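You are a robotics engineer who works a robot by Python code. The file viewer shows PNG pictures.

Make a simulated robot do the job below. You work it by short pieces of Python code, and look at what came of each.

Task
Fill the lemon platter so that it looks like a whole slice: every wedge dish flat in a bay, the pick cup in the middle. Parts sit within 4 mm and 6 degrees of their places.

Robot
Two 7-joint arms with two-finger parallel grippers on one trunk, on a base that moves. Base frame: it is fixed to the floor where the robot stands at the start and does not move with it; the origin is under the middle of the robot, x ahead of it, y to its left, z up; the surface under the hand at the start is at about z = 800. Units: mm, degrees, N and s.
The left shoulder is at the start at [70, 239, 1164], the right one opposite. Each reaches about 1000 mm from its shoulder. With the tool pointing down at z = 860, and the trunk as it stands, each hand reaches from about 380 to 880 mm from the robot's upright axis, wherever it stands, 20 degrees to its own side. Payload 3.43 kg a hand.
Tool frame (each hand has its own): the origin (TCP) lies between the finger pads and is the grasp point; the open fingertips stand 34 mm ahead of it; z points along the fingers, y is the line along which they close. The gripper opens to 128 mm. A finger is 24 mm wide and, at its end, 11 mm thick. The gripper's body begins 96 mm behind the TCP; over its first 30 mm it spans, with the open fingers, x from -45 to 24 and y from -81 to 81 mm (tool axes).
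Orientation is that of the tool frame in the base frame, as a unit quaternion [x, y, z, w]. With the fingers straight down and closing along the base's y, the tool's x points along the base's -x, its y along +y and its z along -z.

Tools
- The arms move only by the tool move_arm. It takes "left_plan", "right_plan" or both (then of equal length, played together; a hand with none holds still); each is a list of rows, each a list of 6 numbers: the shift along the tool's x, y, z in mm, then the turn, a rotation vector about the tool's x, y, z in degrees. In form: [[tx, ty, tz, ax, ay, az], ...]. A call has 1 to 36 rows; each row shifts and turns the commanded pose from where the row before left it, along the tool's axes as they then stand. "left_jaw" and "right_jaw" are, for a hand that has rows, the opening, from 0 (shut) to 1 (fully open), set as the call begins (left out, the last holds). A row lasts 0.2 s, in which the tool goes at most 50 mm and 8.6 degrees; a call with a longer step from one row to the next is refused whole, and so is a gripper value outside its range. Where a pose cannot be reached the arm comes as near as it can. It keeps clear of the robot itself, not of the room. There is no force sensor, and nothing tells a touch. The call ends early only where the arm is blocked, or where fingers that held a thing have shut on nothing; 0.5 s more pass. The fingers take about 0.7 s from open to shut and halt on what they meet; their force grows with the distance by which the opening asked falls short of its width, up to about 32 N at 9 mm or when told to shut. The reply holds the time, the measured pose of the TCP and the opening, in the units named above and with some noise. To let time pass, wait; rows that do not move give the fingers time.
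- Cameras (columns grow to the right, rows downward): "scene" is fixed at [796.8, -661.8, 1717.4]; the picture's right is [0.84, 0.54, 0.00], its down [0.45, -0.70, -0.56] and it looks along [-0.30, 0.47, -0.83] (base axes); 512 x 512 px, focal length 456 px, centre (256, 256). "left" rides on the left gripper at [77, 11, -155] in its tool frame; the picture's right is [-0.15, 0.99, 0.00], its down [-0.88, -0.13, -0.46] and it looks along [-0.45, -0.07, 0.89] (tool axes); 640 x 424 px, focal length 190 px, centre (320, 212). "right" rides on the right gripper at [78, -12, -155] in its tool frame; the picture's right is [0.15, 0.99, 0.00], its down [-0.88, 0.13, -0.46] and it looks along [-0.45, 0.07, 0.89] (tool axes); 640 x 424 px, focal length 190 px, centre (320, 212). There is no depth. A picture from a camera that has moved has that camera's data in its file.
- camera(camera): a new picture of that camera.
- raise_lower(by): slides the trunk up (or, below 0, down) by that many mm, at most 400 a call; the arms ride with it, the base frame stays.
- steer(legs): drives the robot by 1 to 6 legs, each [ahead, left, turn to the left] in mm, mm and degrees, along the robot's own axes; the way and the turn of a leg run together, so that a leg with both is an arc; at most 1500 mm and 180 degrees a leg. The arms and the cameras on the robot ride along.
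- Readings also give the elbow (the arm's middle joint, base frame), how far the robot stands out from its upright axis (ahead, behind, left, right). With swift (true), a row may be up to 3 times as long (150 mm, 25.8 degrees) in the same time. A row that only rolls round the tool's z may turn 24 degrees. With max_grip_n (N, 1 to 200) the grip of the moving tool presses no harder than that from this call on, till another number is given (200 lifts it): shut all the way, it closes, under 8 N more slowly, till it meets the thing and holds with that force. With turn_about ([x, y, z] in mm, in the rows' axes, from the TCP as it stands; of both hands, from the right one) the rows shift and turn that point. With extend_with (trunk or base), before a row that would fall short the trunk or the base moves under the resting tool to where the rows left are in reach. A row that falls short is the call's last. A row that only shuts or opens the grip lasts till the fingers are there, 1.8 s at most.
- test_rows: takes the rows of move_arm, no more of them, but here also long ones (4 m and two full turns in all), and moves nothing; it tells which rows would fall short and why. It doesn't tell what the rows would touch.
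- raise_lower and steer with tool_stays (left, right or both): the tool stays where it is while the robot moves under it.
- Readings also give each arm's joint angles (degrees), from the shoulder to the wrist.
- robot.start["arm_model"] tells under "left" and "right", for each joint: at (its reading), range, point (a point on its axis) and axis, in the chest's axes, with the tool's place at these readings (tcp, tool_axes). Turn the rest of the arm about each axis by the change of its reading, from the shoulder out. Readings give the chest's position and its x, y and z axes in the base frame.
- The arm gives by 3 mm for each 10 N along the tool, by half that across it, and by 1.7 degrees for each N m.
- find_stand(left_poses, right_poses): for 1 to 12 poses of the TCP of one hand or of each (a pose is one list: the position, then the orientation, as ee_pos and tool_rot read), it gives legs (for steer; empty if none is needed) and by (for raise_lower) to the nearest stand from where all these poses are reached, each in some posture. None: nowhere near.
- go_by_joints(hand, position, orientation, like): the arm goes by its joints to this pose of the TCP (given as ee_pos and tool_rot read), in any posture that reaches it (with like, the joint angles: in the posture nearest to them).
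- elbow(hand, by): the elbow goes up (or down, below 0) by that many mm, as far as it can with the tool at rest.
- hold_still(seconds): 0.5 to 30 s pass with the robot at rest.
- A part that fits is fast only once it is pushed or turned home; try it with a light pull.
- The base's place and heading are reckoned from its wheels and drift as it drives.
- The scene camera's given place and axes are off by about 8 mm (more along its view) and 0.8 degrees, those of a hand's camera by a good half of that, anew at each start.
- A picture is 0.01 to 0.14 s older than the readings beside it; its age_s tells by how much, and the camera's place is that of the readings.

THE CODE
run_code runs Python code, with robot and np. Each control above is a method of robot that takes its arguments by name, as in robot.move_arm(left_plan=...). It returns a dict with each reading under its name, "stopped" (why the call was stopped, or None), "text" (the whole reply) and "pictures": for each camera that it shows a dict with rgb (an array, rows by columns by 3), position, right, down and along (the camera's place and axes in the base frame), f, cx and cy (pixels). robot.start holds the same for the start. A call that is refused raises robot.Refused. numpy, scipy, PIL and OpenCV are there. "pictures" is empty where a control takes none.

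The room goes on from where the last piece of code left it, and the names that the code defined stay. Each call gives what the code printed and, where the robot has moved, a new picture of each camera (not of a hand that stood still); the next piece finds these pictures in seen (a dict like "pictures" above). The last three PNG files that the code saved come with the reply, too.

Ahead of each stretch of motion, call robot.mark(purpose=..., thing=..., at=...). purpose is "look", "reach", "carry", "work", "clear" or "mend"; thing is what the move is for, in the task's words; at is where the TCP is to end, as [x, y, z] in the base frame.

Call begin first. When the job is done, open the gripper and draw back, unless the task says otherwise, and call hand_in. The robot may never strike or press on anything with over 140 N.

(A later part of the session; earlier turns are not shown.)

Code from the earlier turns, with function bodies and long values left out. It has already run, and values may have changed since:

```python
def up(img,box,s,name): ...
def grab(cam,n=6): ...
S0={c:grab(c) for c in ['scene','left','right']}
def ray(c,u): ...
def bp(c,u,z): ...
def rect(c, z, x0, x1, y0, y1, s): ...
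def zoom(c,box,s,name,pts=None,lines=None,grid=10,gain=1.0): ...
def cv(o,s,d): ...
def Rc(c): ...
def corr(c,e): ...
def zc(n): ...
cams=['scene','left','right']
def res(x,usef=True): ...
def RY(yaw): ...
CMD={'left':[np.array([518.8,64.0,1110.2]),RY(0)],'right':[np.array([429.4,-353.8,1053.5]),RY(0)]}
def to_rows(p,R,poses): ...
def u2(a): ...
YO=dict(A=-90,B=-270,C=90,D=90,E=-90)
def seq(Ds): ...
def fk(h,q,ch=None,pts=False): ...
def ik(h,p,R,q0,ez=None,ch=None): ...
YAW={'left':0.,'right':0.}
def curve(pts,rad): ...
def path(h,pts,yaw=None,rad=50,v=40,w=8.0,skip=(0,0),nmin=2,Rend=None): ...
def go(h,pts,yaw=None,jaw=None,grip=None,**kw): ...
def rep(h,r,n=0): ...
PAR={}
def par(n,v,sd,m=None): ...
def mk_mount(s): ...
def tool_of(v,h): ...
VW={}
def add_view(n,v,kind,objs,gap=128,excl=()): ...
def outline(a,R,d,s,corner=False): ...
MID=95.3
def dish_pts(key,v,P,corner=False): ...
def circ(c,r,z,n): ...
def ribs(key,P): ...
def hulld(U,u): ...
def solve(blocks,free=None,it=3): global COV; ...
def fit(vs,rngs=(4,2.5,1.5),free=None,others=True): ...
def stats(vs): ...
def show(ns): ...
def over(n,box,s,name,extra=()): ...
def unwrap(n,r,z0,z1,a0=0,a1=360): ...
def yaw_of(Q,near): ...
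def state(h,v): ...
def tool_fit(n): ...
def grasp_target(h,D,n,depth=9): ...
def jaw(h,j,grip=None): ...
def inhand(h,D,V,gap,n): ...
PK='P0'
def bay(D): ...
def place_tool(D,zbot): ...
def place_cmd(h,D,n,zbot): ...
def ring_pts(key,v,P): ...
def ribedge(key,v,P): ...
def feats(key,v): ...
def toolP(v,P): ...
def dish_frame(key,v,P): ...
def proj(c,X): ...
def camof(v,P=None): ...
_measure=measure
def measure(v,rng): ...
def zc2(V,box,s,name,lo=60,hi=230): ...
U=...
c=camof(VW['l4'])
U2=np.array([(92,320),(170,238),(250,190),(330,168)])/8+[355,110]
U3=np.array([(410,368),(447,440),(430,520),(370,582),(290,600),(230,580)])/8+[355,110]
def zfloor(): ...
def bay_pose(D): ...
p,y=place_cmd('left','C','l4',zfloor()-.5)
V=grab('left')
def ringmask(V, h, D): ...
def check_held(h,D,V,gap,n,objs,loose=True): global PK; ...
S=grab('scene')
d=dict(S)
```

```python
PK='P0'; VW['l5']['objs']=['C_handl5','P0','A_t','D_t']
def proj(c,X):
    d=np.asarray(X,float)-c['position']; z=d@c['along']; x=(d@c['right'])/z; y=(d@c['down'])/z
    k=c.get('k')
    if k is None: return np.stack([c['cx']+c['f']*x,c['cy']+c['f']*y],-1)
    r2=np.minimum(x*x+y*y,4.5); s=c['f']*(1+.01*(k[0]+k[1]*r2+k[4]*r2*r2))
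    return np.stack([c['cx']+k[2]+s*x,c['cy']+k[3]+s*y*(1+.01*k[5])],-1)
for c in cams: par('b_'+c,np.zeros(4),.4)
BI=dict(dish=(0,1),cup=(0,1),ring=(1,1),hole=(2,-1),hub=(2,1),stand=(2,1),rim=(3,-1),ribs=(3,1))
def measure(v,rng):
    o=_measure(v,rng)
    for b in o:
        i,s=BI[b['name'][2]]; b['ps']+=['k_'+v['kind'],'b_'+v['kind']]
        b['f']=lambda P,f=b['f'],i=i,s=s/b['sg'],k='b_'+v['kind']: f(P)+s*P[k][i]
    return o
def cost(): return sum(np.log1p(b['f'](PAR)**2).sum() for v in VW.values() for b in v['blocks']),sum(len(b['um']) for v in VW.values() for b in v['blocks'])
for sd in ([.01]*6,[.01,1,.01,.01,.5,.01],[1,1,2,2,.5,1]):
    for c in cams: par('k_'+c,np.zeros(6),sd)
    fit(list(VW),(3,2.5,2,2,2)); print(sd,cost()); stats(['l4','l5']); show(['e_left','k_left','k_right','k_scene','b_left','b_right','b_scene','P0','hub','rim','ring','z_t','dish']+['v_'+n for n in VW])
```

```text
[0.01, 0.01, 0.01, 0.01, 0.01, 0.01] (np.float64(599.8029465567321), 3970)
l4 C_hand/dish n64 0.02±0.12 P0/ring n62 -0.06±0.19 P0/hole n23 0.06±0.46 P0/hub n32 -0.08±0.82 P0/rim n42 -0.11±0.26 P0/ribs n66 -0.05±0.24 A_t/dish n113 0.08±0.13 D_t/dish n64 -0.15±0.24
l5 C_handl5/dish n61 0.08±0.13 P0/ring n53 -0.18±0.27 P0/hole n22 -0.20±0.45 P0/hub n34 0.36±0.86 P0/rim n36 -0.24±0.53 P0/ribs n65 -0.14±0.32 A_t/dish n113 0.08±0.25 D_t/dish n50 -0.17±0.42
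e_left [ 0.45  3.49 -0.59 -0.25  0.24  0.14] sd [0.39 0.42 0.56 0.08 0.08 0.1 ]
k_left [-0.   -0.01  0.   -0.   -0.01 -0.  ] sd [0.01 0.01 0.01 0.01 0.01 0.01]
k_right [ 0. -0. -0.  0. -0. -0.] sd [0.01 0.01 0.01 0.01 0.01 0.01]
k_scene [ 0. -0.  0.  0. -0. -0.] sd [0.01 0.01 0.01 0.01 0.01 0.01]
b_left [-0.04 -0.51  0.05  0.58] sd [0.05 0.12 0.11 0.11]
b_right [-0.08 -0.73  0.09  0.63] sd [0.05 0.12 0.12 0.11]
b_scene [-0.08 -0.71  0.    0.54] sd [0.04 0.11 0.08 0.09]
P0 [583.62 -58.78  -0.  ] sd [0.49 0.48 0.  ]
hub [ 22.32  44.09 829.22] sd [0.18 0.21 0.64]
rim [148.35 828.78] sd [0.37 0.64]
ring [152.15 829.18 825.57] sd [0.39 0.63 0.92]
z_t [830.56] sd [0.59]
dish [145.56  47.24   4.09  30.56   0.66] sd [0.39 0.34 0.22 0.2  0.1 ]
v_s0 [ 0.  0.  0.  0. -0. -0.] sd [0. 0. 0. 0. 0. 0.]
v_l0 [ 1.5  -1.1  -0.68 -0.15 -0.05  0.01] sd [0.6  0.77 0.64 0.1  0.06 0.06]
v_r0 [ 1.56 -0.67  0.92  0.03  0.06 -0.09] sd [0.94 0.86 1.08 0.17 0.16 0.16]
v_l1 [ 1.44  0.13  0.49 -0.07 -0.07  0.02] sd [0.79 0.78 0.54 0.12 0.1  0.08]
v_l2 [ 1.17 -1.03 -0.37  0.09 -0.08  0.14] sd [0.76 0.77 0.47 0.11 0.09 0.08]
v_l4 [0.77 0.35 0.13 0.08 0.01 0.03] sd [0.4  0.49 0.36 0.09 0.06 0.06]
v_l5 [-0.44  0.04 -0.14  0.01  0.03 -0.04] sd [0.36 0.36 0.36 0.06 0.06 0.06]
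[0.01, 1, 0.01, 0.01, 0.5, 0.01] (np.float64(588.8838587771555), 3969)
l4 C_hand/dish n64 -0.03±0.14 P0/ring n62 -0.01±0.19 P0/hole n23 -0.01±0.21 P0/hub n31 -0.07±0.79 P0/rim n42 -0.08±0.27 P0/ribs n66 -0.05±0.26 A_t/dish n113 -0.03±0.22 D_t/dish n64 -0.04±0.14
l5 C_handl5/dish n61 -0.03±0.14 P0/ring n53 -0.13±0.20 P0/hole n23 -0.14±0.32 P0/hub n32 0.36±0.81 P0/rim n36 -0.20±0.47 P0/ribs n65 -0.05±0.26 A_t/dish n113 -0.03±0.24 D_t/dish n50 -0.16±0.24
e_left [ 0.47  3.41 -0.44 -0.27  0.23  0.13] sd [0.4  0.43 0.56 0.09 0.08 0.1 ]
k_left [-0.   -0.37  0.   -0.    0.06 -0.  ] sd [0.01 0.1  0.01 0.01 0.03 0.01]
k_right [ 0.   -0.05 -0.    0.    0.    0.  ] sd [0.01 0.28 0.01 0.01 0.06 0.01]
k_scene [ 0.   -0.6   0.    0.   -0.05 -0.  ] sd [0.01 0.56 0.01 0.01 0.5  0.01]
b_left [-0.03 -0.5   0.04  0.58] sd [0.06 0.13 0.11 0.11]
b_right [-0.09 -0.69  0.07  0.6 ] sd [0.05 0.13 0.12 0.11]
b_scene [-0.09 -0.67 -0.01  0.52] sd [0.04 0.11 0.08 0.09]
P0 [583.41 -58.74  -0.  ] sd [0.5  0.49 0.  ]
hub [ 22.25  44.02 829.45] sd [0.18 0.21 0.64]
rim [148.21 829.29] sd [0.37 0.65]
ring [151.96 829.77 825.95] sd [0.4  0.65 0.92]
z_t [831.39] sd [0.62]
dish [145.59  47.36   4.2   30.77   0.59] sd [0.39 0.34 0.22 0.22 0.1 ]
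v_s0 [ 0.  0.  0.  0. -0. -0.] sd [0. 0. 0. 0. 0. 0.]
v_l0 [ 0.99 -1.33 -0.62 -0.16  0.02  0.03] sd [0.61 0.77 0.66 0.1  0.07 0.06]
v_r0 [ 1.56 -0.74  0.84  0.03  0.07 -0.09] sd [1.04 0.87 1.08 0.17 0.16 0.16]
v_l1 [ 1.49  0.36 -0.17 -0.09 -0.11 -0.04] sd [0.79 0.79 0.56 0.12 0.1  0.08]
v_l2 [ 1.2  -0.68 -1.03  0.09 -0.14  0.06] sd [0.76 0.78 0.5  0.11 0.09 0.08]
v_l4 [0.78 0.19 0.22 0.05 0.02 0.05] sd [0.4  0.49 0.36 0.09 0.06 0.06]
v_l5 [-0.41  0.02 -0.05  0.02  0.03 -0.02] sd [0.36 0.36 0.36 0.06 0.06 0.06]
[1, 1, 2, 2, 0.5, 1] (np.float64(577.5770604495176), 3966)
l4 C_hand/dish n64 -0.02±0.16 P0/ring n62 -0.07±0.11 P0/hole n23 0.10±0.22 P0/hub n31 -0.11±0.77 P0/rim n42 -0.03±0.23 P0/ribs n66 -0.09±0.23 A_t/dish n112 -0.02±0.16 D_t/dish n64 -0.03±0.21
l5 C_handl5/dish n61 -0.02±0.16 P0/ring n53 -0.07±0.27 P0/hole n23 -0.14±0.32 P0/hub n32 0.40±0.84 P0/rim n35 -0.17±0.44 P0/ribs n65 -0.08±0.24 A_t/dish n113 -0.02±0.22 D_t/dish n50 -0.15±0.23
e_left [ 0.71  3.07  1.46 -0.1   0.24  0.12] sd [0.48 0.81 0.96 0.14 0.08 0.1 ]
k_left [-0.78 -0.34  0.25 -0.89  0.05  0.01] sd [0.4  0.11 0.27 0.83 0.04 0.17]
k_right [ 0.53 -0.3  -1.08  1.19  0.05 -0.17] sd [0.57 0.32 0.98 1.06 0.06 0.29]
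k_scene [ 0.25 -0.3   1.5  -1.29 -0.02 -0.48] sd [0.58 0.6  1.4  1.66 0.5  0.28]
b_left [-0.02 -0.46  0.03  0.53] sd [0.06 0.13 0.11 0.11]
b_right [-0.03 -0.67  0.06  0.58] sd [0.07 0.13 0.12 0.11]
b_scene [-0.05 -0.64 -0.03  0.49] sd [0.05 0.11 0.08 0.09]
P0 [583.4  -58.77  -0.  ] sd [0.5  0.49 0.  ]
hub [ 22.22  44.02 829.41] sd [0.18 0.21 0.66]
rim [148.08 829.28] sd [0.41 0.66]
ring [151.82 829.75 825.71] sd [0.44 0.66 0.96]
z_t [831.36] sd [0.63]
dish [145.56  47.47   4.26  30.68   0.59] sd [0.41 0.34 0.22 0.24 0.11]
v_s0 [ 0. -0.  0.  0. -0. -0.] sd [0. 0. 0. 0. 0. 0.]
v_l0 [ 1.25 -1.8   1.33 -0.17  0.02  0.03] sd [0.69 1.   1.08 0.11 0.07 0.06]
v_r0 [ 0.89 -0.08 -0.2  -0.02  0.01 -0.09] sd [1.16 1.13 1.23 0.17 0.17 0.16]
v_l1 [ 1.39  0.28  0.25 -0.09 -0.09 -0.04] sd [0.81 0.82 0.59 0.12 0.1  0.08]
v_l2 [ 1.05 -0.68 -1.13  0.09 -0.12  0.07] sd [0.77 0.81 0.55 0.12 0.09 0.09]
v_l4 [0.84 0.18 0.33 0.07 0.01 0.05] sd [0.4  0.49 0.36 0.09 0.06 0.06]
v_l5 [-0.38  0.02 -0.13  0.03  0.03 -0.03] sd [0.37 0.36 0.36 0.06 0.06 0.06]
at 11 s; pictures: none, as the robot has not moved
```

```python
for c in cams: par('k_'+c,np.zeros(6),[.01,.2,.01,.01,.03,.01])
fit(list(VW),(3,2.5,2,2))
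c=camof(VW['l4'])
for z in (810,812,814): print(z,np.linalg.norm(bp(c,U,z)[:,:2]-PAR['P0'][:2],axis=1).round(1),np.linalg.norm(bp(c,U2,z)[:,:2]-PAR['P0'][:2],axis=1).round(1),np.linalg.norm(bp(c,U3,z)[:,:2]-PAR['P0'][:2],axis=1).round(1))
def check_held(h,D,V,gap,n,objs):
    k=D+'_hand'+n; par(k,PAR[D+'_hand'],[.5,.5,1,1,1,.5])
    add_view(n,V,h,[k,PK]+objs,gap=gap,excl=ringmask(V,h,D)); fit([n],(3,2.5,2,2),free=[k,'v_'+n],others=False); stats([n]); show([D+'_hand',k,'v_'+n])
    t,Q=dish_frame(k,VW[n],PAR); xy,a=bay_pose(D); b=t-Q[:,2]*PAR['dish'][3]; d=b-[*xy,zfloor()]
    print('bottom minus place',d.round(1),'yaw',round((np.degrees(np.arctan2(Q[1,0],Q[0,0]))-a+180)%360-180,2),'tilt',np.degrees(Q[:2,2]).round(1)); return d
d=check_held('left','C',V,98,'l5',['A_t','D_t'])
def hover_pick(D):
    p=PAR[D+'_t']; return np.array([*(p[:2]+1.2*u2(p[2])),896.]),p[2]+YO[D]
def release(h,thing='wedge dish',j=.88):
    robot.mark(purpose='clear',thing=thing,at=(CMD[h][0]+[0,0,60]).round(1).tolist()); return jaw(h,j)
if abs(d[2])<3:
    release('left')
    p,y=hover_pick('D'); c=CMD['left'][0]
    robot.mark(purpose='reach',thing='wedge dish',at=[round(p[0],1),round(p[1],1),855.])
    r=go('left',[[c[0],c[1],935],[p[0],p[1],935],p-[-1,1.8,2]],yaw=y,rad=[(45,90),(90,35)],skip=(35,15),jaw=.95)
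    V=grab('left'); state('left',V); S=grab('scene'); zoom(S,(245,200,395,330),8,'b.png')
    add_view('l6',V,'left',['D_t','E_t','S','P0'],gap=r['left_finger_gap']); VW['l6']['skip']=[('P0','rim'),('P0','ribs'),('P0','hub')]; fit(['l6'],(3,2.5,2,2)); stats(['l6']); show(['D_t','v_l6','z_t','P0'])
    print(grasp_target('left','D','l6',10)); over('l6',(0,0,640,300),2,'a.png')
```

```text
810 [145.1 145.8 145.5 145.9 146.  145.7 146.8 147.5 147.3 147.2 148.3 145.4 146.8] [44.1 44.4 44.8 45. ] [20.5 21.3 22.1 22.3 21.2 20.4]
812 [144.8 145.6 145.1 145.5 145.4 145.  145.1 145.7 145.3 145.2 146.1 143.2 144.7] [44.7 44.9 45.2 45.2] [20.3 20.5 21.  21.3 20.5 20.2]
814 [144.6 145.3 144.8 145.  144.9 144.3 143.3 143.8 143.3 143.1 144.  141.  142.5] [45.3 45.5 45.6 45.5] [20.1 19.7 19.9 20.2 19.8 20. ]
l5 C_handl5/dish n58 -0.03±0.18 P0/ring n54 -0.12±0.19 P0/hole n23 -0.16±0.32 P0/hub n34 0.41±0.88 P0/rim n34 -0.19±0.38 P0/ribs n65 -0.06±0.28 A_t/dish n113 -0.02±0.24 D_t/dish n50 -0.16±0.41
C_hand [  0.51   1.12 -25.8    0.05  -0.03 -89.65] sd 
C_handl5 [  0.88   1.05 -26.19   0.05  -0.41 -89.44] sd [0.31 0.21 0.45 0.64 0.68 0.21]
v_l5 [-0.42  0.02 -0.06  0.02  0.03 -0.03] sd [0.12 0.18 0.05 0.04 0.01 0.01]
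bottom minus place [ 1.2 -0.8  0.6] yaw 0.16 tilt [-0.1  0.3]
left rows 1 stopped None t 12.3 cmd [ 582.6 -156.6  866.8] read-cmd [-1.  2.  1.] [0.12 0.11 0.11] gap 112.7 q [85.1, -4.5, -92.0, 76.2, -94.5, 87.3, -100.5]
left rows 14 stopped None t 15.7 cmd [601.6 201.2 894. ] read-cmd [-2.4  2.2  1.8] [-0.1  -0.12 -0.08] gap 122.0 q [87.1, 40.3, -90.3, 104.1, -92.9, 88.2, -105.5]
tool by camera [598.2 202.8 895.6] minus cmd [-3.4  1.6  1.6] [-0.05 -0.12 -0.02]
l6 D_t/dish n110 0.06±0.10 E_t/dish n110 -0.07±0.10 S/stand n6 0.16±0.23 P0/ring n65 0.06±0.26 P0/hole n33 -0.17±0.26
D_t [599.9  203.68 -79.26] sd [0.49 0.49 0.12]
v_l6 [ 0.17  0.14 -0.03 -0.06  0.    0.05] sd [0.36 0.34 0.29 0.06 0.05 0.05]
z_t [830.96] sd [0.54]
P0 [583.37 -59.07  -0.  ] sd [0.42 0.43 0.  ]
(array([603.19874189, 200.77630019, 853.22618956]), np.float64(10.808317828776325), array([600.10339372, 202.61611568, 854.95852864]))
at 16 s; pictures: scene, left, b.png, a.png
```

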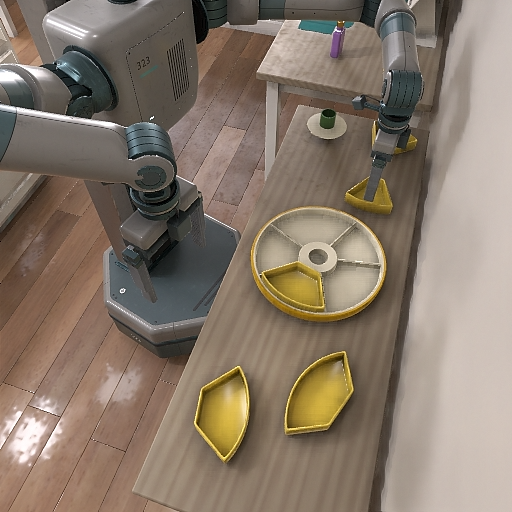

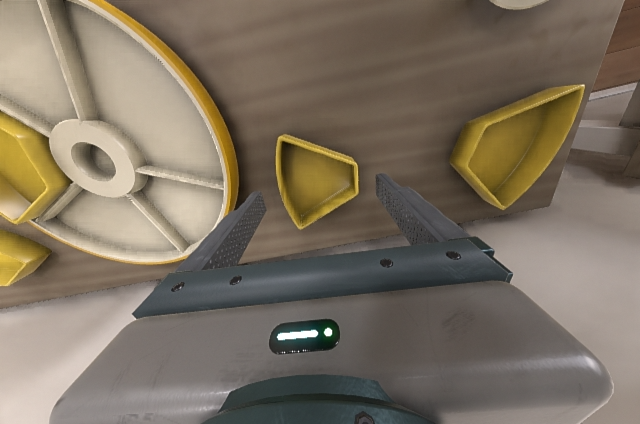

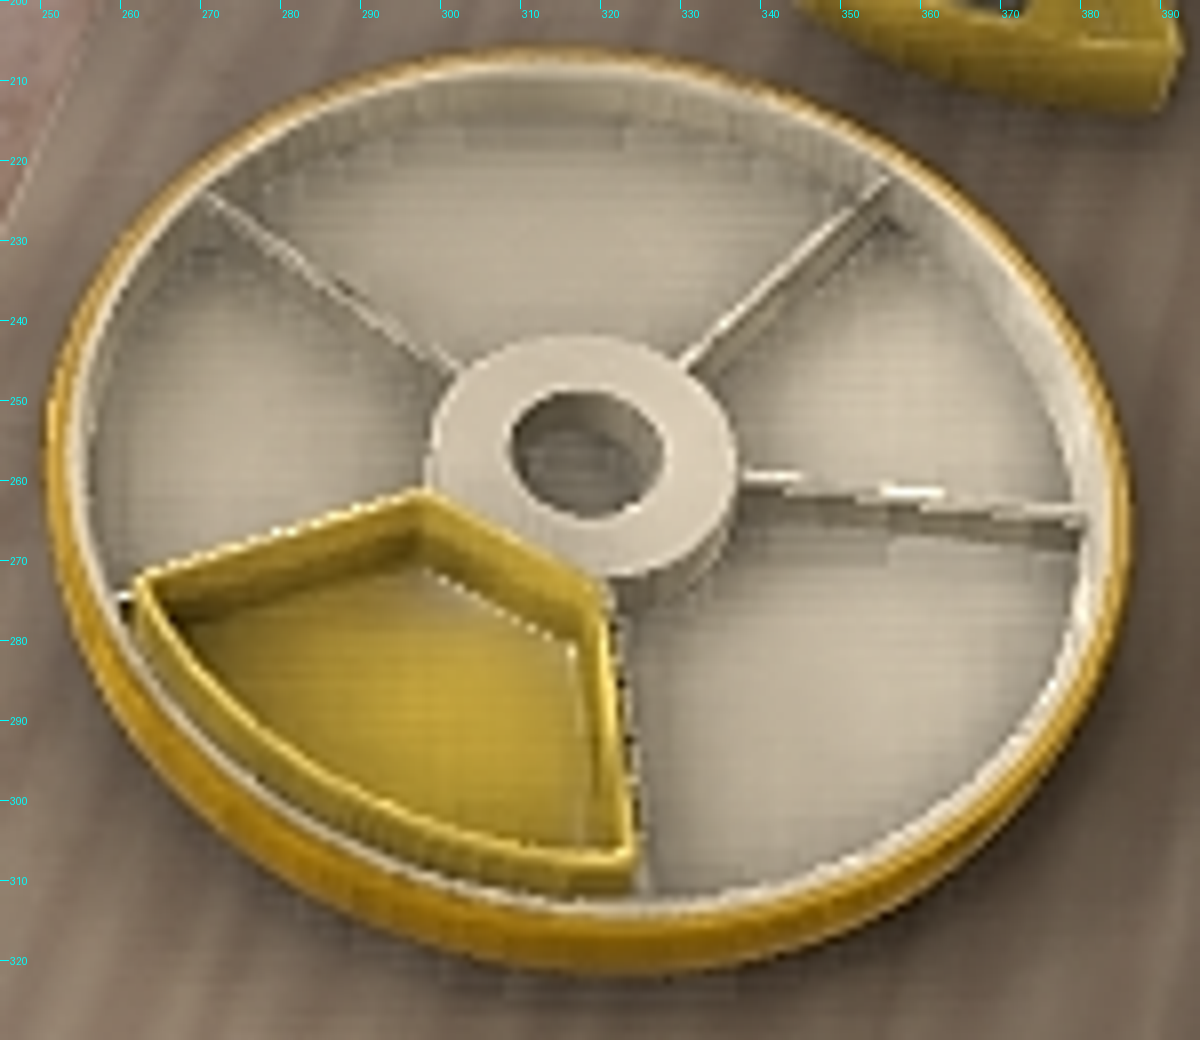

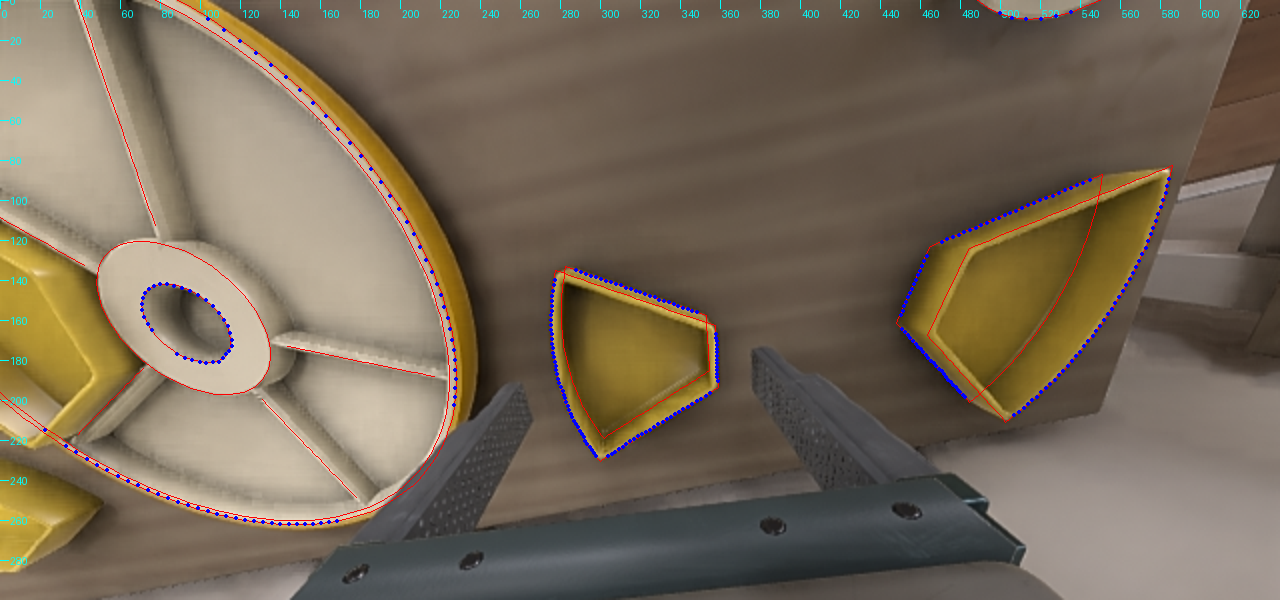

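```python
def bay_pose(D):
    R,d=PAR['dish'][:2]; a=bay(D); rm=95.4
    return PAR[PK][:2]+(rm-((R+d)/2-MID))*u2(a),a
def inhand(h,D,V,gap,n,objs):
    par(D+'_hand',[0,0,-24,0,0,-YO[D]],[5,5,5,.4,.4,3])
    add_view(n,V,h,[D+'_hand']+objs,gap=gap); VW[n]['skip']=[('P0','rim'),('P0','ribs'),('P0','hub'),('P0','hole')]
    fit([n],(4,3,2,2)); stats([n]); show([D+'_hand','v_'+n,'e_'+h])
    over(n,(220,70,420,280),5,'a.png')
def pick(h,D,n,n2,objs):
    p,y,g=grasp_target(h,D,n,10)
    r=go(h,[p+[0,0,22],p],yaw=y,rad=10,v=22)
    if r['stopped']: return
    V=grab(h,1); t,Q=state(h,V); print('off target',(t-g).round(1))
    r=jaw(h,0,22); V=grab(h); state(h,V); inhand(h,D,V,r['left_finger_gap' if h=='left' else 'right_finger_gap'],n2,objs)
pick('left','D','l6','l7',['E_t','P0'])
```

```text
left rows 5 stopped None t 17.1 cmd [603.2 200.8 853.2] read-cmd [-3.2  1.3  2.4] [-0.1  -0.12 -0.25] gap 122.0 q [83.6, 39.8, -91.6, 103.0, -96.3, 85.4, -105.9]
tool by camera [600.  203.3 854.5] minus cmd [-3.2  2.5  1.3] [ 0.02 -0.13 -0.15]
off target [-0.1  0.7 -0.5]
left rows 1 stopped None t 18.7 cmd [603.2 200.8 853.2] read-cmd [-1.7  1.   3.7] [0.   0.   0.33] gap 97.6 q [83.6, 39.7, -91.6, 102.7, -96.2, 85.5, -105.6]
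tool by camera [601.  201.7 855. ] minus cmd [-2.2  0.9  1.8] [-0.09 -0.01  0.29]
l7 D_hand/dish n82 -0.07±0.12 E_t/dish n103 -0.07±0.11 P0/ring n65 0.03±0.11
D_hand [  0.1    1.05 -25.09   0.03  -0.02 -90.09] sd [0.34 0.31 0.53 0.36 0.34 0.17]
v_l7 [ 0.23 -0.26 -0.12  0.02  0.02  0.04] sd [0.3  0.29 0.26 0.06 0.05 0.04]
e_left [ 0.43  2.93 -0.07 -0.37  0.26  0.19] sd [0.32 0.38 0.48 0.07 0.05 0.07]
at 19 s; pictures: scene, left, a.png
```

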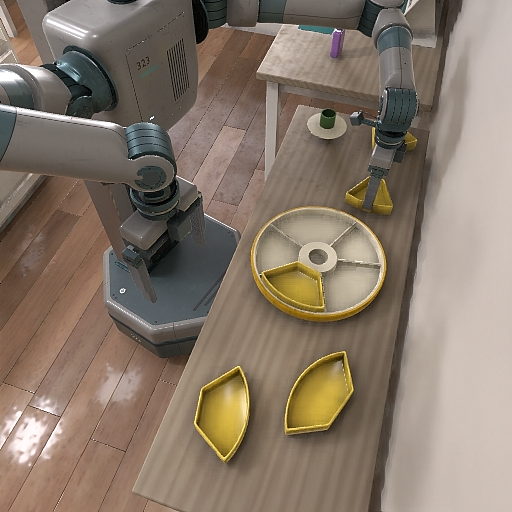

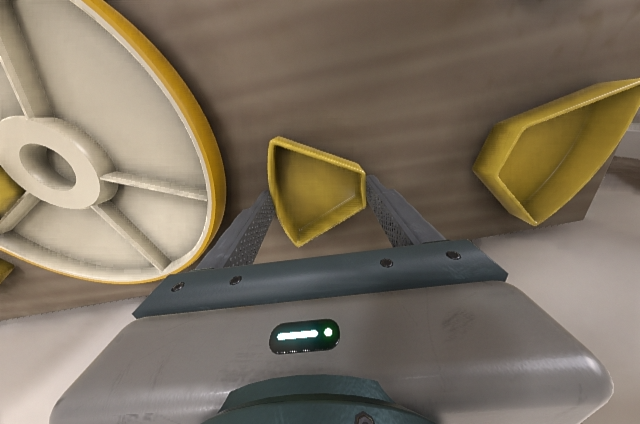

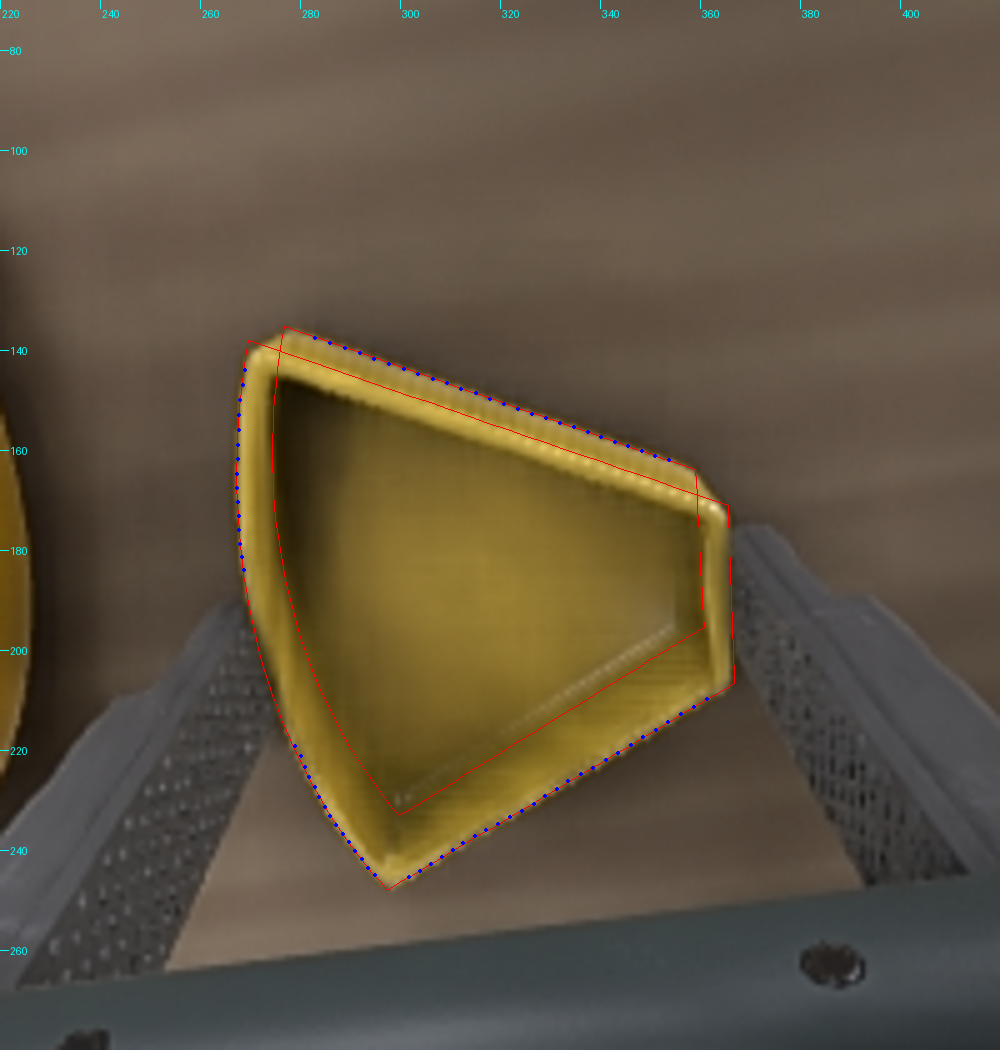

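```python
par('z_b',842.5,3)
def placed(D):
    xy,a=bay_pose(D); par(D+'_b',[*xy,a],[2,2,2])
placed('C')
def allring(V,h):
    c=corr(V,PAR['e_'+h]); out=[]
    for a0 in range(0,360,30):
        a=np.linspace(a0,a0+30,8); X=[np.c_[PAR[PK][:2]+r*u2(a).T,np.full(8,827)] for r in (150,160)]
        X=np.r_[X[0],X[1][::-1]]
        if ((X-c['position'])@c['along']).min()>20: out.append(proj(c,X).round().tolist())
    return out
def carry(h,D,n,objs,zb=838,off=(-2,1.6,1.5),top=930):
    p,y=place_tool(D,zb); y=YAW[h]+(y-YAW[h]+180)%360-180
    robot.mark(purpose='carry',thing='wedge dish',at=place_tool(D,zfloor())[0].round(1).tolist())
    c=CMD[h][0]; p=p-off
    r=go(h,[[c[0],c[1],top],[p[0],p[1],top],p],yaw=y,rad=[(40,90),(90,32)],skip=(25,15))
    V=grab(h); state(h,V); look_held(h,D,V,n,objs); return V
def look_held(h,D,V,n,objs):
    check_held(h,D,V,98,n,objs)
    VW[n]['objs'][0]=D+'_hand'; fit([n],(2.5,2,2)); stats([n]); show([D+'_hand','P0','v_'+n,'e_'+h]); place_cmd(h,D,n,zfloor())
    over(n,(60,0,580,290),3,'a.png')
V=carry('left','D','l8',['C_b'])
```

```text
left rows 20 stopped None t 23.3 cmd [644.3  14.4 892.4] read-cmd [-2.3  0.9  2.1] [-0.07 -0.22 -0.25] gap 97.6 q [86.4, 15.4, -89.0, 85.2, -93.8, 89.6, 31.6]
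tool by camera [642.7  17.  893.9] minus cmd [-1.6  2.6  1.4] [ 0.08 -0.03 -0.23]
l8 D_handl8/dish n67 0.03±0.12 P0/ring n41 0.42±0.62 P0/hole n24 0.33±0.49 P0/hub n27 0.91±1.35 P0/rim n29 -0.03±0.23 P0/ribs n24 -0.23±0.34 C_b/dish n66 -0.08±0.12
D_hand [  0.1    1.05 -25.09   0.03  -0.02 -90.09] sd 
D_handl8 [  0.1    1.33 -24.81   0.47   0.33 -90.24] sd [0.26 0.26 0.38 0.71 0.67 0.22]
v_l8 [-0.02 -1.25  0.12  0.04 -0.02 -0.05] sd [0.23 0.23 0.19 0.05 0.05 0.05]
bottom minus place [ 0.8  0.1 25.7] yaw -0.34 tilt [ 0.5 -0.1]
l8 D_hand/dish n67 -0.08±0.26 P0/ring n41 -0.00±0.17 P0/hole n23 0.06±0.26 P0/hub n28 0.32±0.47 P0/rim n29 -0.27±0.39 P0/ribs n24 0.07±0.28 C_b/dish n67 0.04±0.12
D_hand [ -0.21   1.24 -24.63   0.01   0.09 -90.11] sd [0.27 0.29 0.5  0.35 0.33 0.14]
P0 [583.13 -58.68  -0.  ] sd [0.29 0.3  0.  ]
v_l8 [ 0.04 -0.47  0.04  0.06  0.01 -0.04] sd [0.34 0.33 0.29 0.06 0.06 0.06]
e_left [ 0.62  2.78 -0.2  -0.35  0.25  0.17] sd [0.26 0.34 0.47 0.06 0.05 0.07]
dish bottom [642.5  15.5 838.2] to go [ -1.2   0.2 -26. ] 0.21
at 23 s; pictures: scene, left, a.png
```

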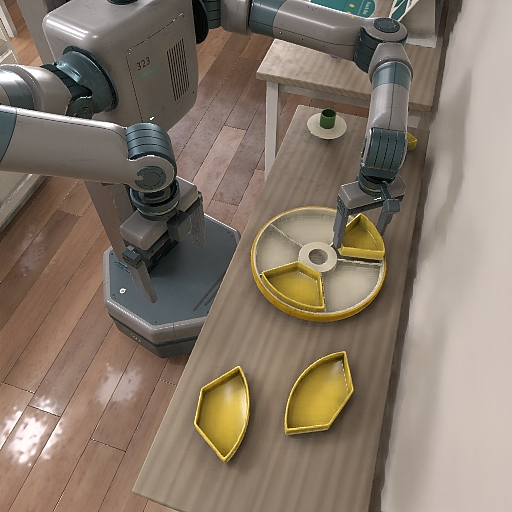

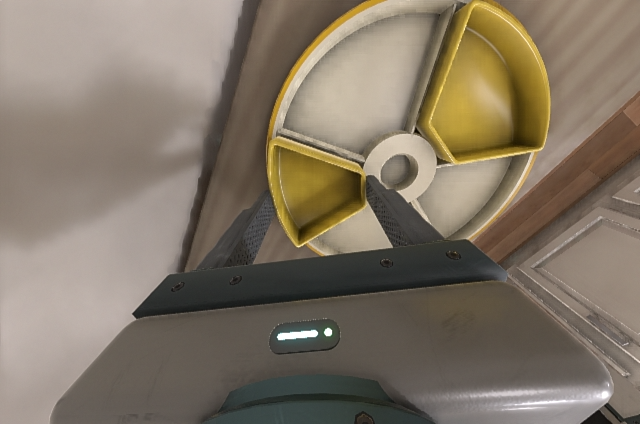

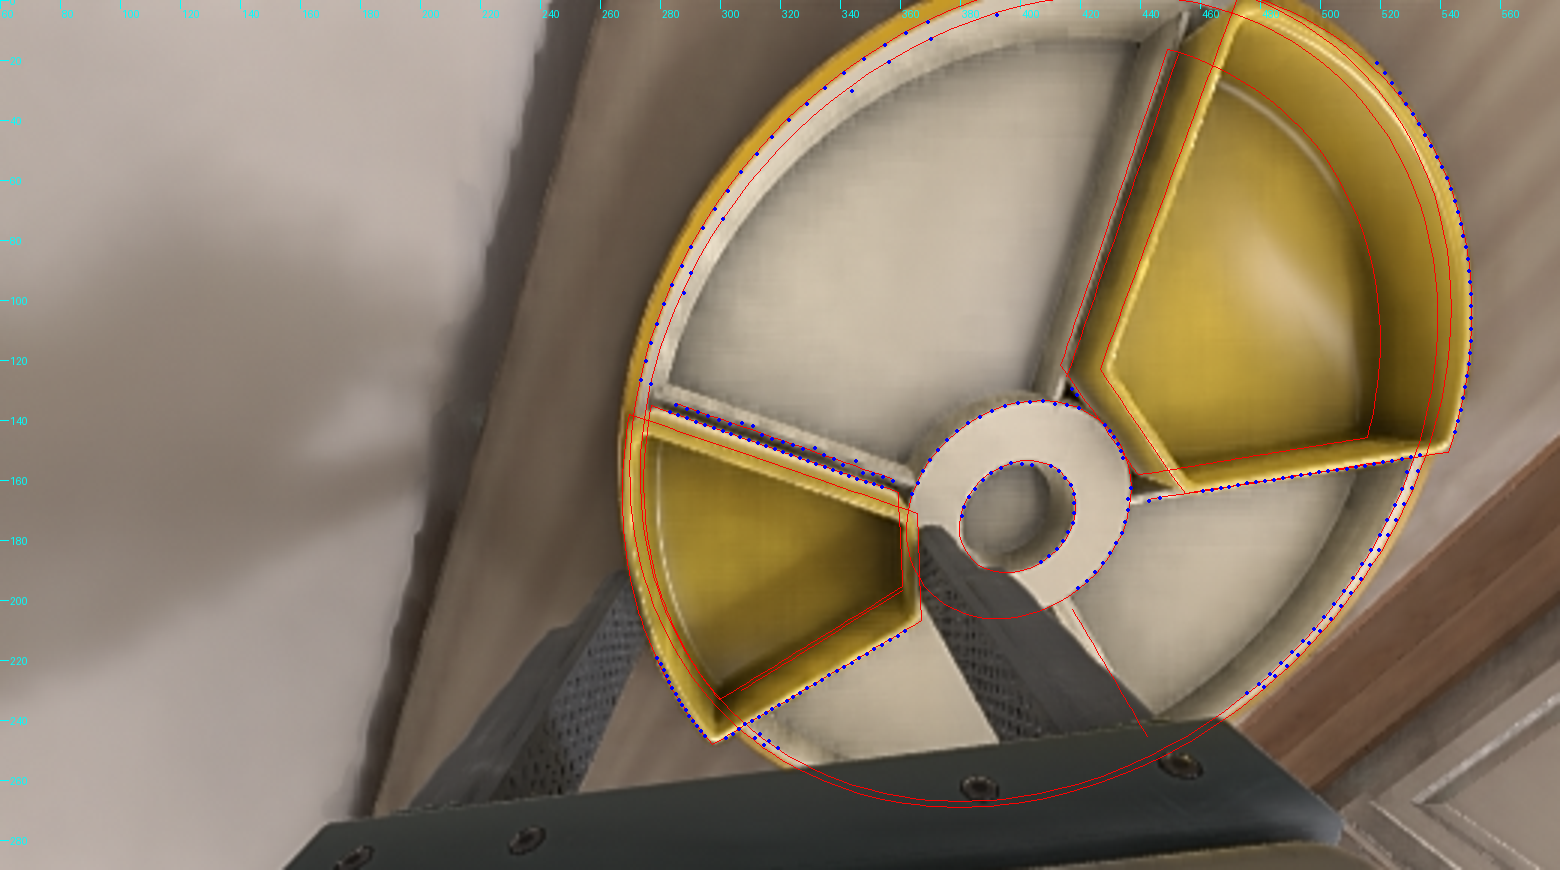

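```python
show(['C_b','z_b']); print(bay_pose('C'))
def lower(h,D,n,n2,objs):
    p,y=place_cmd(h,D,n,zfloor()-.7); dz=CMD[h][0][2]-p[2]
    r=go(h,[p+[0,0,dz-5],p],yaw=y,rad=2,v=9,skip=(0,dz-8))
    V=grab(h); state(h,V); d=check_held(h,D,V,98,n2,objs); over(n2,(60,0,580,290),3,'a.png'); return d
d=lower('left','D','l8','l9',['C_b'])
```

```text
C_b [ 581.47 -153.73  -91.14] sd [0.64 0.57 0.2 ]
z_b [843.15] sd [0.74]
(array([ 581.4539612 , -153.14968118]), np.float64(-91.0153523161772))
dish bottom [642.5  15.5 838.2] to go [ -1.2   0.2 -26.7] 0.21
left rows 6 stopped None t 24.7 cmd [643.1  14.6 865.7] read-cmd [-1.5  1.3  4.4] [-0.   -0.    0.16] gap 97.6 q [84.4, 15.4, -89.9, 84.9, -95.4, 87.9, 31.9]
tool by camera [642.4  18.4 869. ] minus cmd [-0.8  3.8  3.3] [-0.01  0.08 -0.04]
l9 D_handl9/dish n52 0.16±0.30 P0/ring n34 -0.07±0.19 P0/hole n23 0.06±0.27 P0/hub n27 0.44±0.65 P0/rim n23 -0.27±0.39 P0/ribs n25 0.39±0.76 C_b/dish n70 -0.08±0.29
D_hand [ -0.21   1.24 -24.63   0.01   0.09 -90.11] sd 
D_handl9 [  0.96  -0.26 -25.29   1.03  -0.66 -90.41] sd [0.35 0.34 0.73 0.77 0.72 0.28]
v_l9 [ 1.22 -0.46  0.13  0.09  0.07 -0.15] sd [0.2  0.2  0.18 0.05 0.05 0.04]
bottom minus place [-0.4  2.6  0.3] yaw -0.0 tilt [ 0.4 -1.1]
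at 25 s; pictures: scene, left, a.png
```

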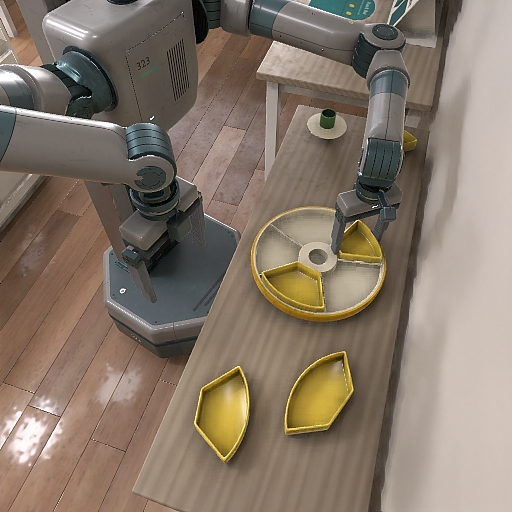

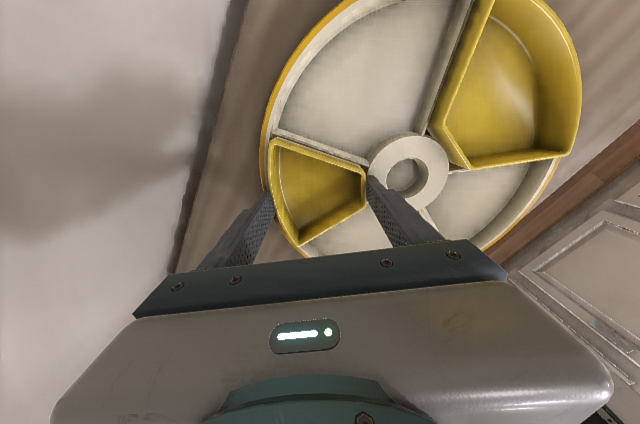

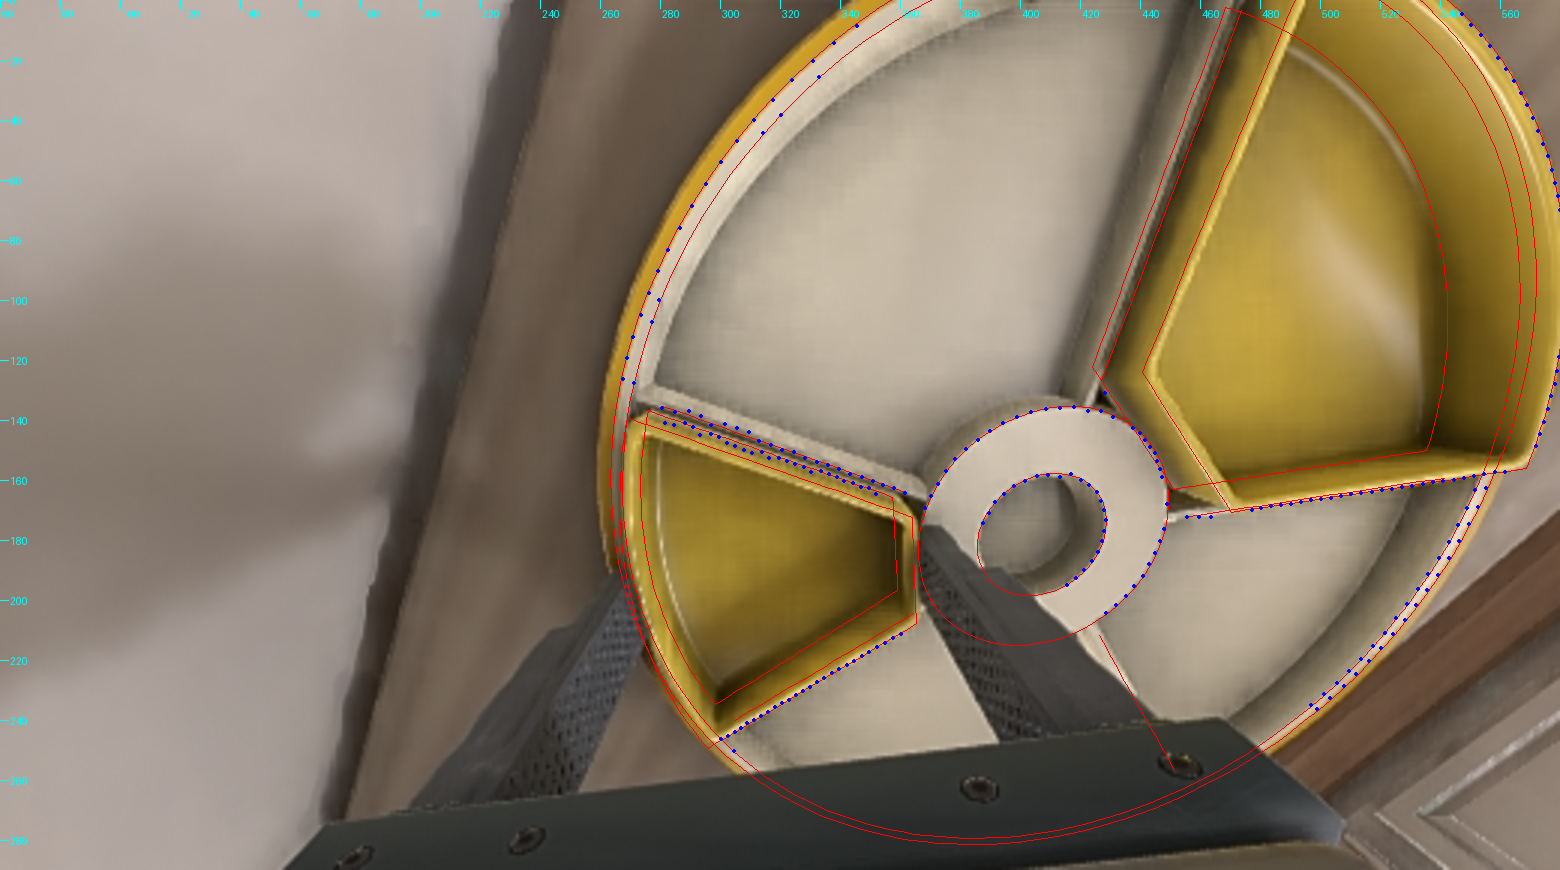

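```python
VW.pop('l9'); VW['l5']['skip']=[('C_handl5','dish')]; measure(VW['l5'],2)
def next_dish(h,D,n,objs,off=(-2.5,2,1.7),top=935):
    p,y=hover_pick(D); c=CMD[h][0]
    robot.mark(purpose='reach',thing='wedge dish',at=[round(p[0],1),round(p[1],1),855.])
    r=go(h,[[c[0],c[1],top],[p[0],p[1],top],p-off],yaw=y,rad=[(45,90),(90,35)],skip=(35,15),jaw=.95)
    V=grab(h); state(h,V); S=grab('scene'); zoom(S,(245,200,395,330),8,'b.png')
    add_view(n,V,h,objs,gap=r[h+'_finger_gap']); VW[n]['skip']=[('P0','rim'),('P0','ribs'),('P0','hub')]; fit([n],(3,2.5,2,2)); stats([n]); show([D+'_t','v_'+n,'z_t','P0'])
    print(grasp_target(h,D,n,10)); over(n,(0,0,640,300),2,'a.png'); return S
release('left'); placed('D')
S2=next_dish('left','E','l10',['E_t','S'])
```

```text
left rows 1 stopped None t 25.2 cmd [643.1  14.6 865.7] read-cmd [-1.3  1.7  2.9] [0.04 0.11 0.16] gap 112.8 q [84.3, 15.3, -90.0, 84.7, -95.5, 87.8, 31.8]
left rows 23 stopped None t 30.3 cmd [556.3 421.7 894.3] read-cmd [-1.8  1.6  4.6] [ 0.12  0.11 -0.16] gap 121.9 q [85.0, 65.9, -87.8, 106.5, -92.8, 88.4, -144.9]
tool by camera [554.2 425.4 896. ] minus cmd [-2.1  3.6  1.7] [ 0.21  0.07 -0.11]
l10 E_t/dish n110 0.04±0.14 S/stand n32 -0.09±0.13
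E_t [554.2  423.84  84.54] sd [0.4  0.53 0.09]
v_l10 [-0.99  0.31 -0.83 -0.03 -0.11 -0.03] sd [0.34 0.32 0.28 0.06 0.06 0.06]
z_t [830.69] sd [0.51]
P0 [583.13 -58.74  -0.  ] sd [0.29 0.3  0.  ]
(array([556.75591575, 422.59357166, 852.02602715]), np.float64(-5.32534498976554), array([554.30645227, 424.94065064, 854.68755926]))
at 30 s; pictures: scene, left, b.png, a.png
```

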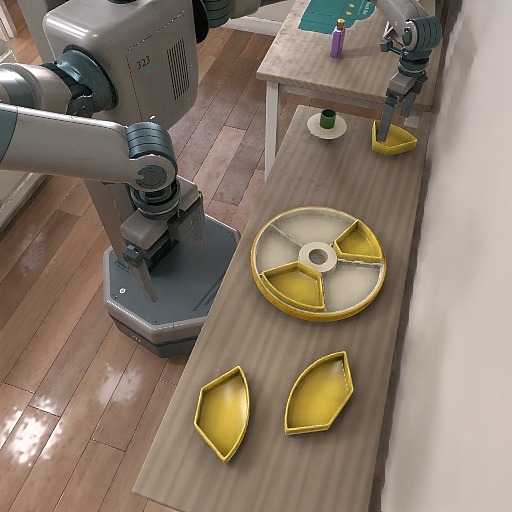

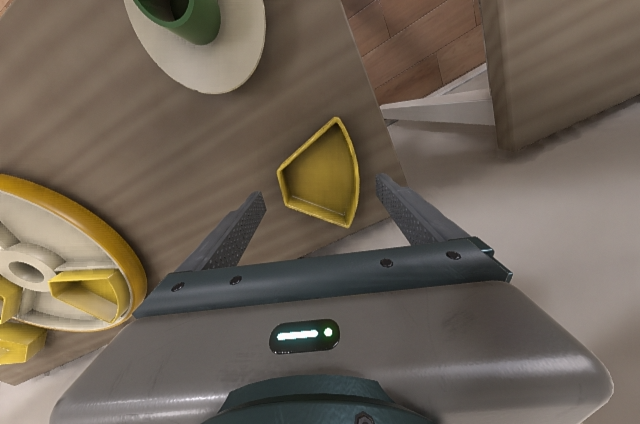

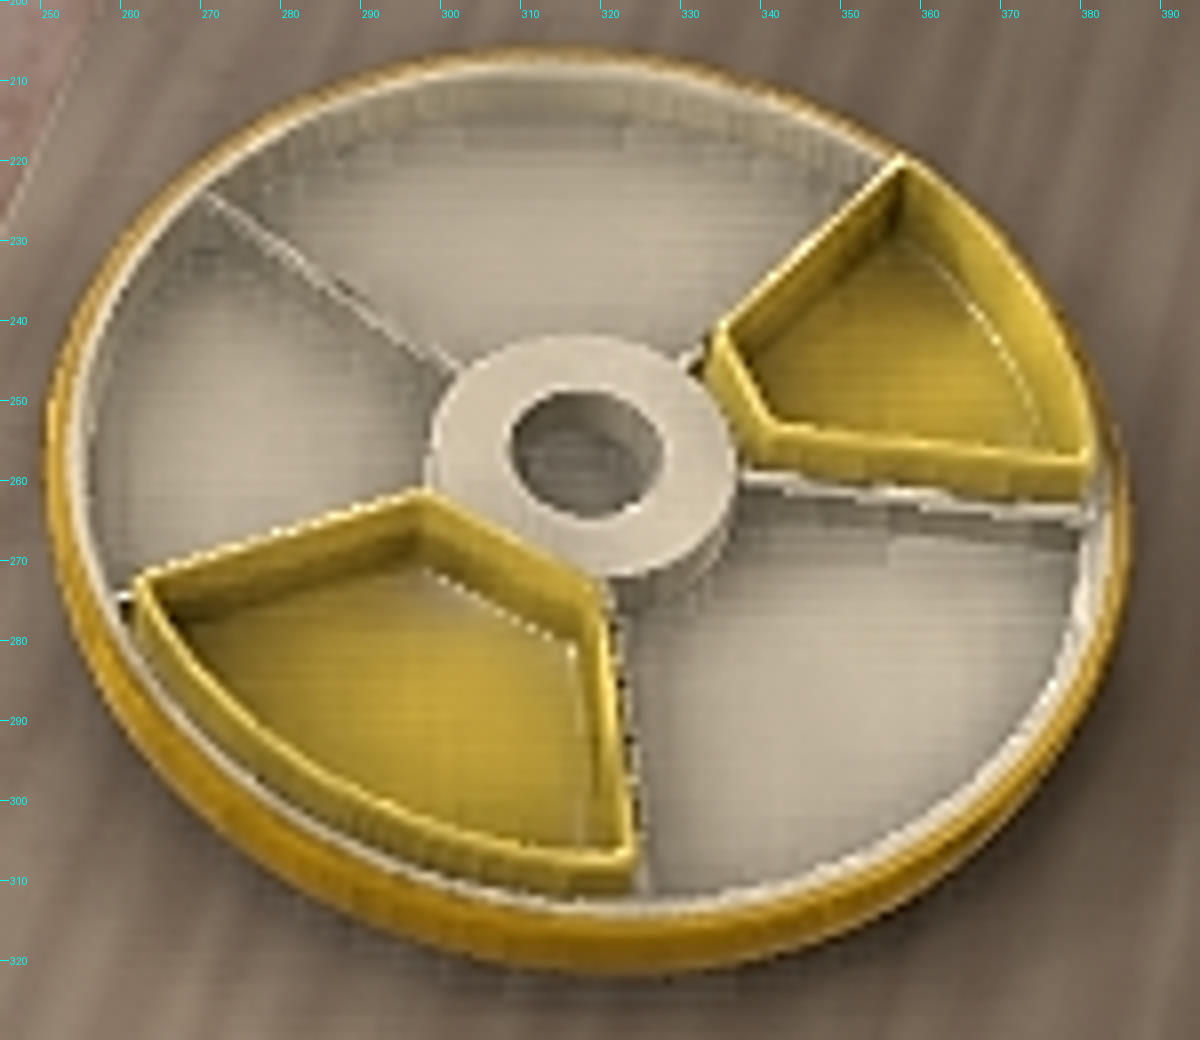

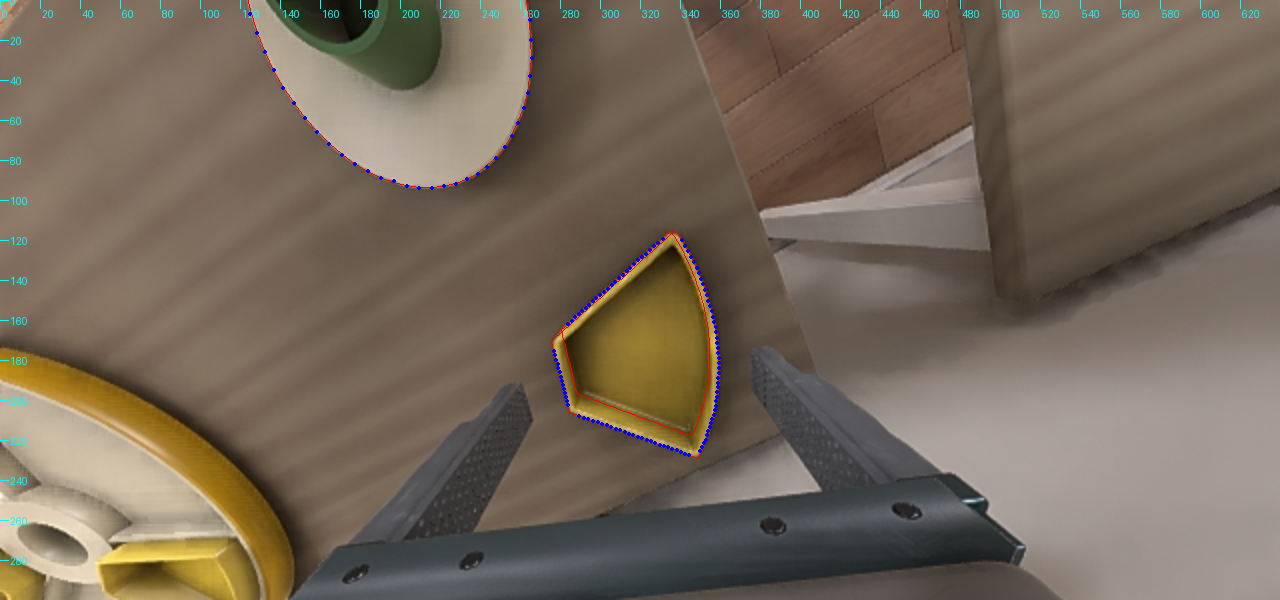

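```python
pick('left','E','l10','l11',['S'])
```

```text
left rows 5 stopped None t 31.9 cmd [556.8 422.6 852. ] read-cmd [-1.8  2.4  2.1] [ 0.12  0.11 -0.18] gap 121.9 q [80.8, 65.3, -89.0, 105.3, -95.8, 84.1, -145.2]
tool by camera [555.4 424.3 852.3] minus cmd [-1.3  1.7  0.3] [ 0.16  0.11 -0.2 ]
off target [ 1.1 -0.6 -2.4]
left rows 1 stopped None t 33.9 cmd [556.8 422.6 852. ] read-cmd [-1.8  2.   1.8] [ 0.01  0.11 -0.18] gap 97.6 q [80.6, 65.4, -88.9, 105.3, -95.7, 83.8, -145.3]
tool by camera [554.7 425.5 852.3] minus cmd [-2.1  2.9  0.3] [-0.17  0.03 -0.07]
l11 E_hand/dish n85 -0.00±0.14 S/stand n26 0.01±0.18
E_hand [ -0.84  -1.24 -22.96  -0.01   0.17  89.79] sd [0.3  0.45 0.54 0.37 0.33 0.14]
v_l11 [-0.36  0.22 -0.08 -0.02 -0.02 -0.04] sd [0.32 0.31 0.34 0.07 0.07 0.07]
e_left [ 0.68  2.94 -0.7  -0.34  0.19  0.22] sd [0.25 0.34 0.47 0.06 0.04 0.05]
at 34 s; pictures: scene, left, a.png
```

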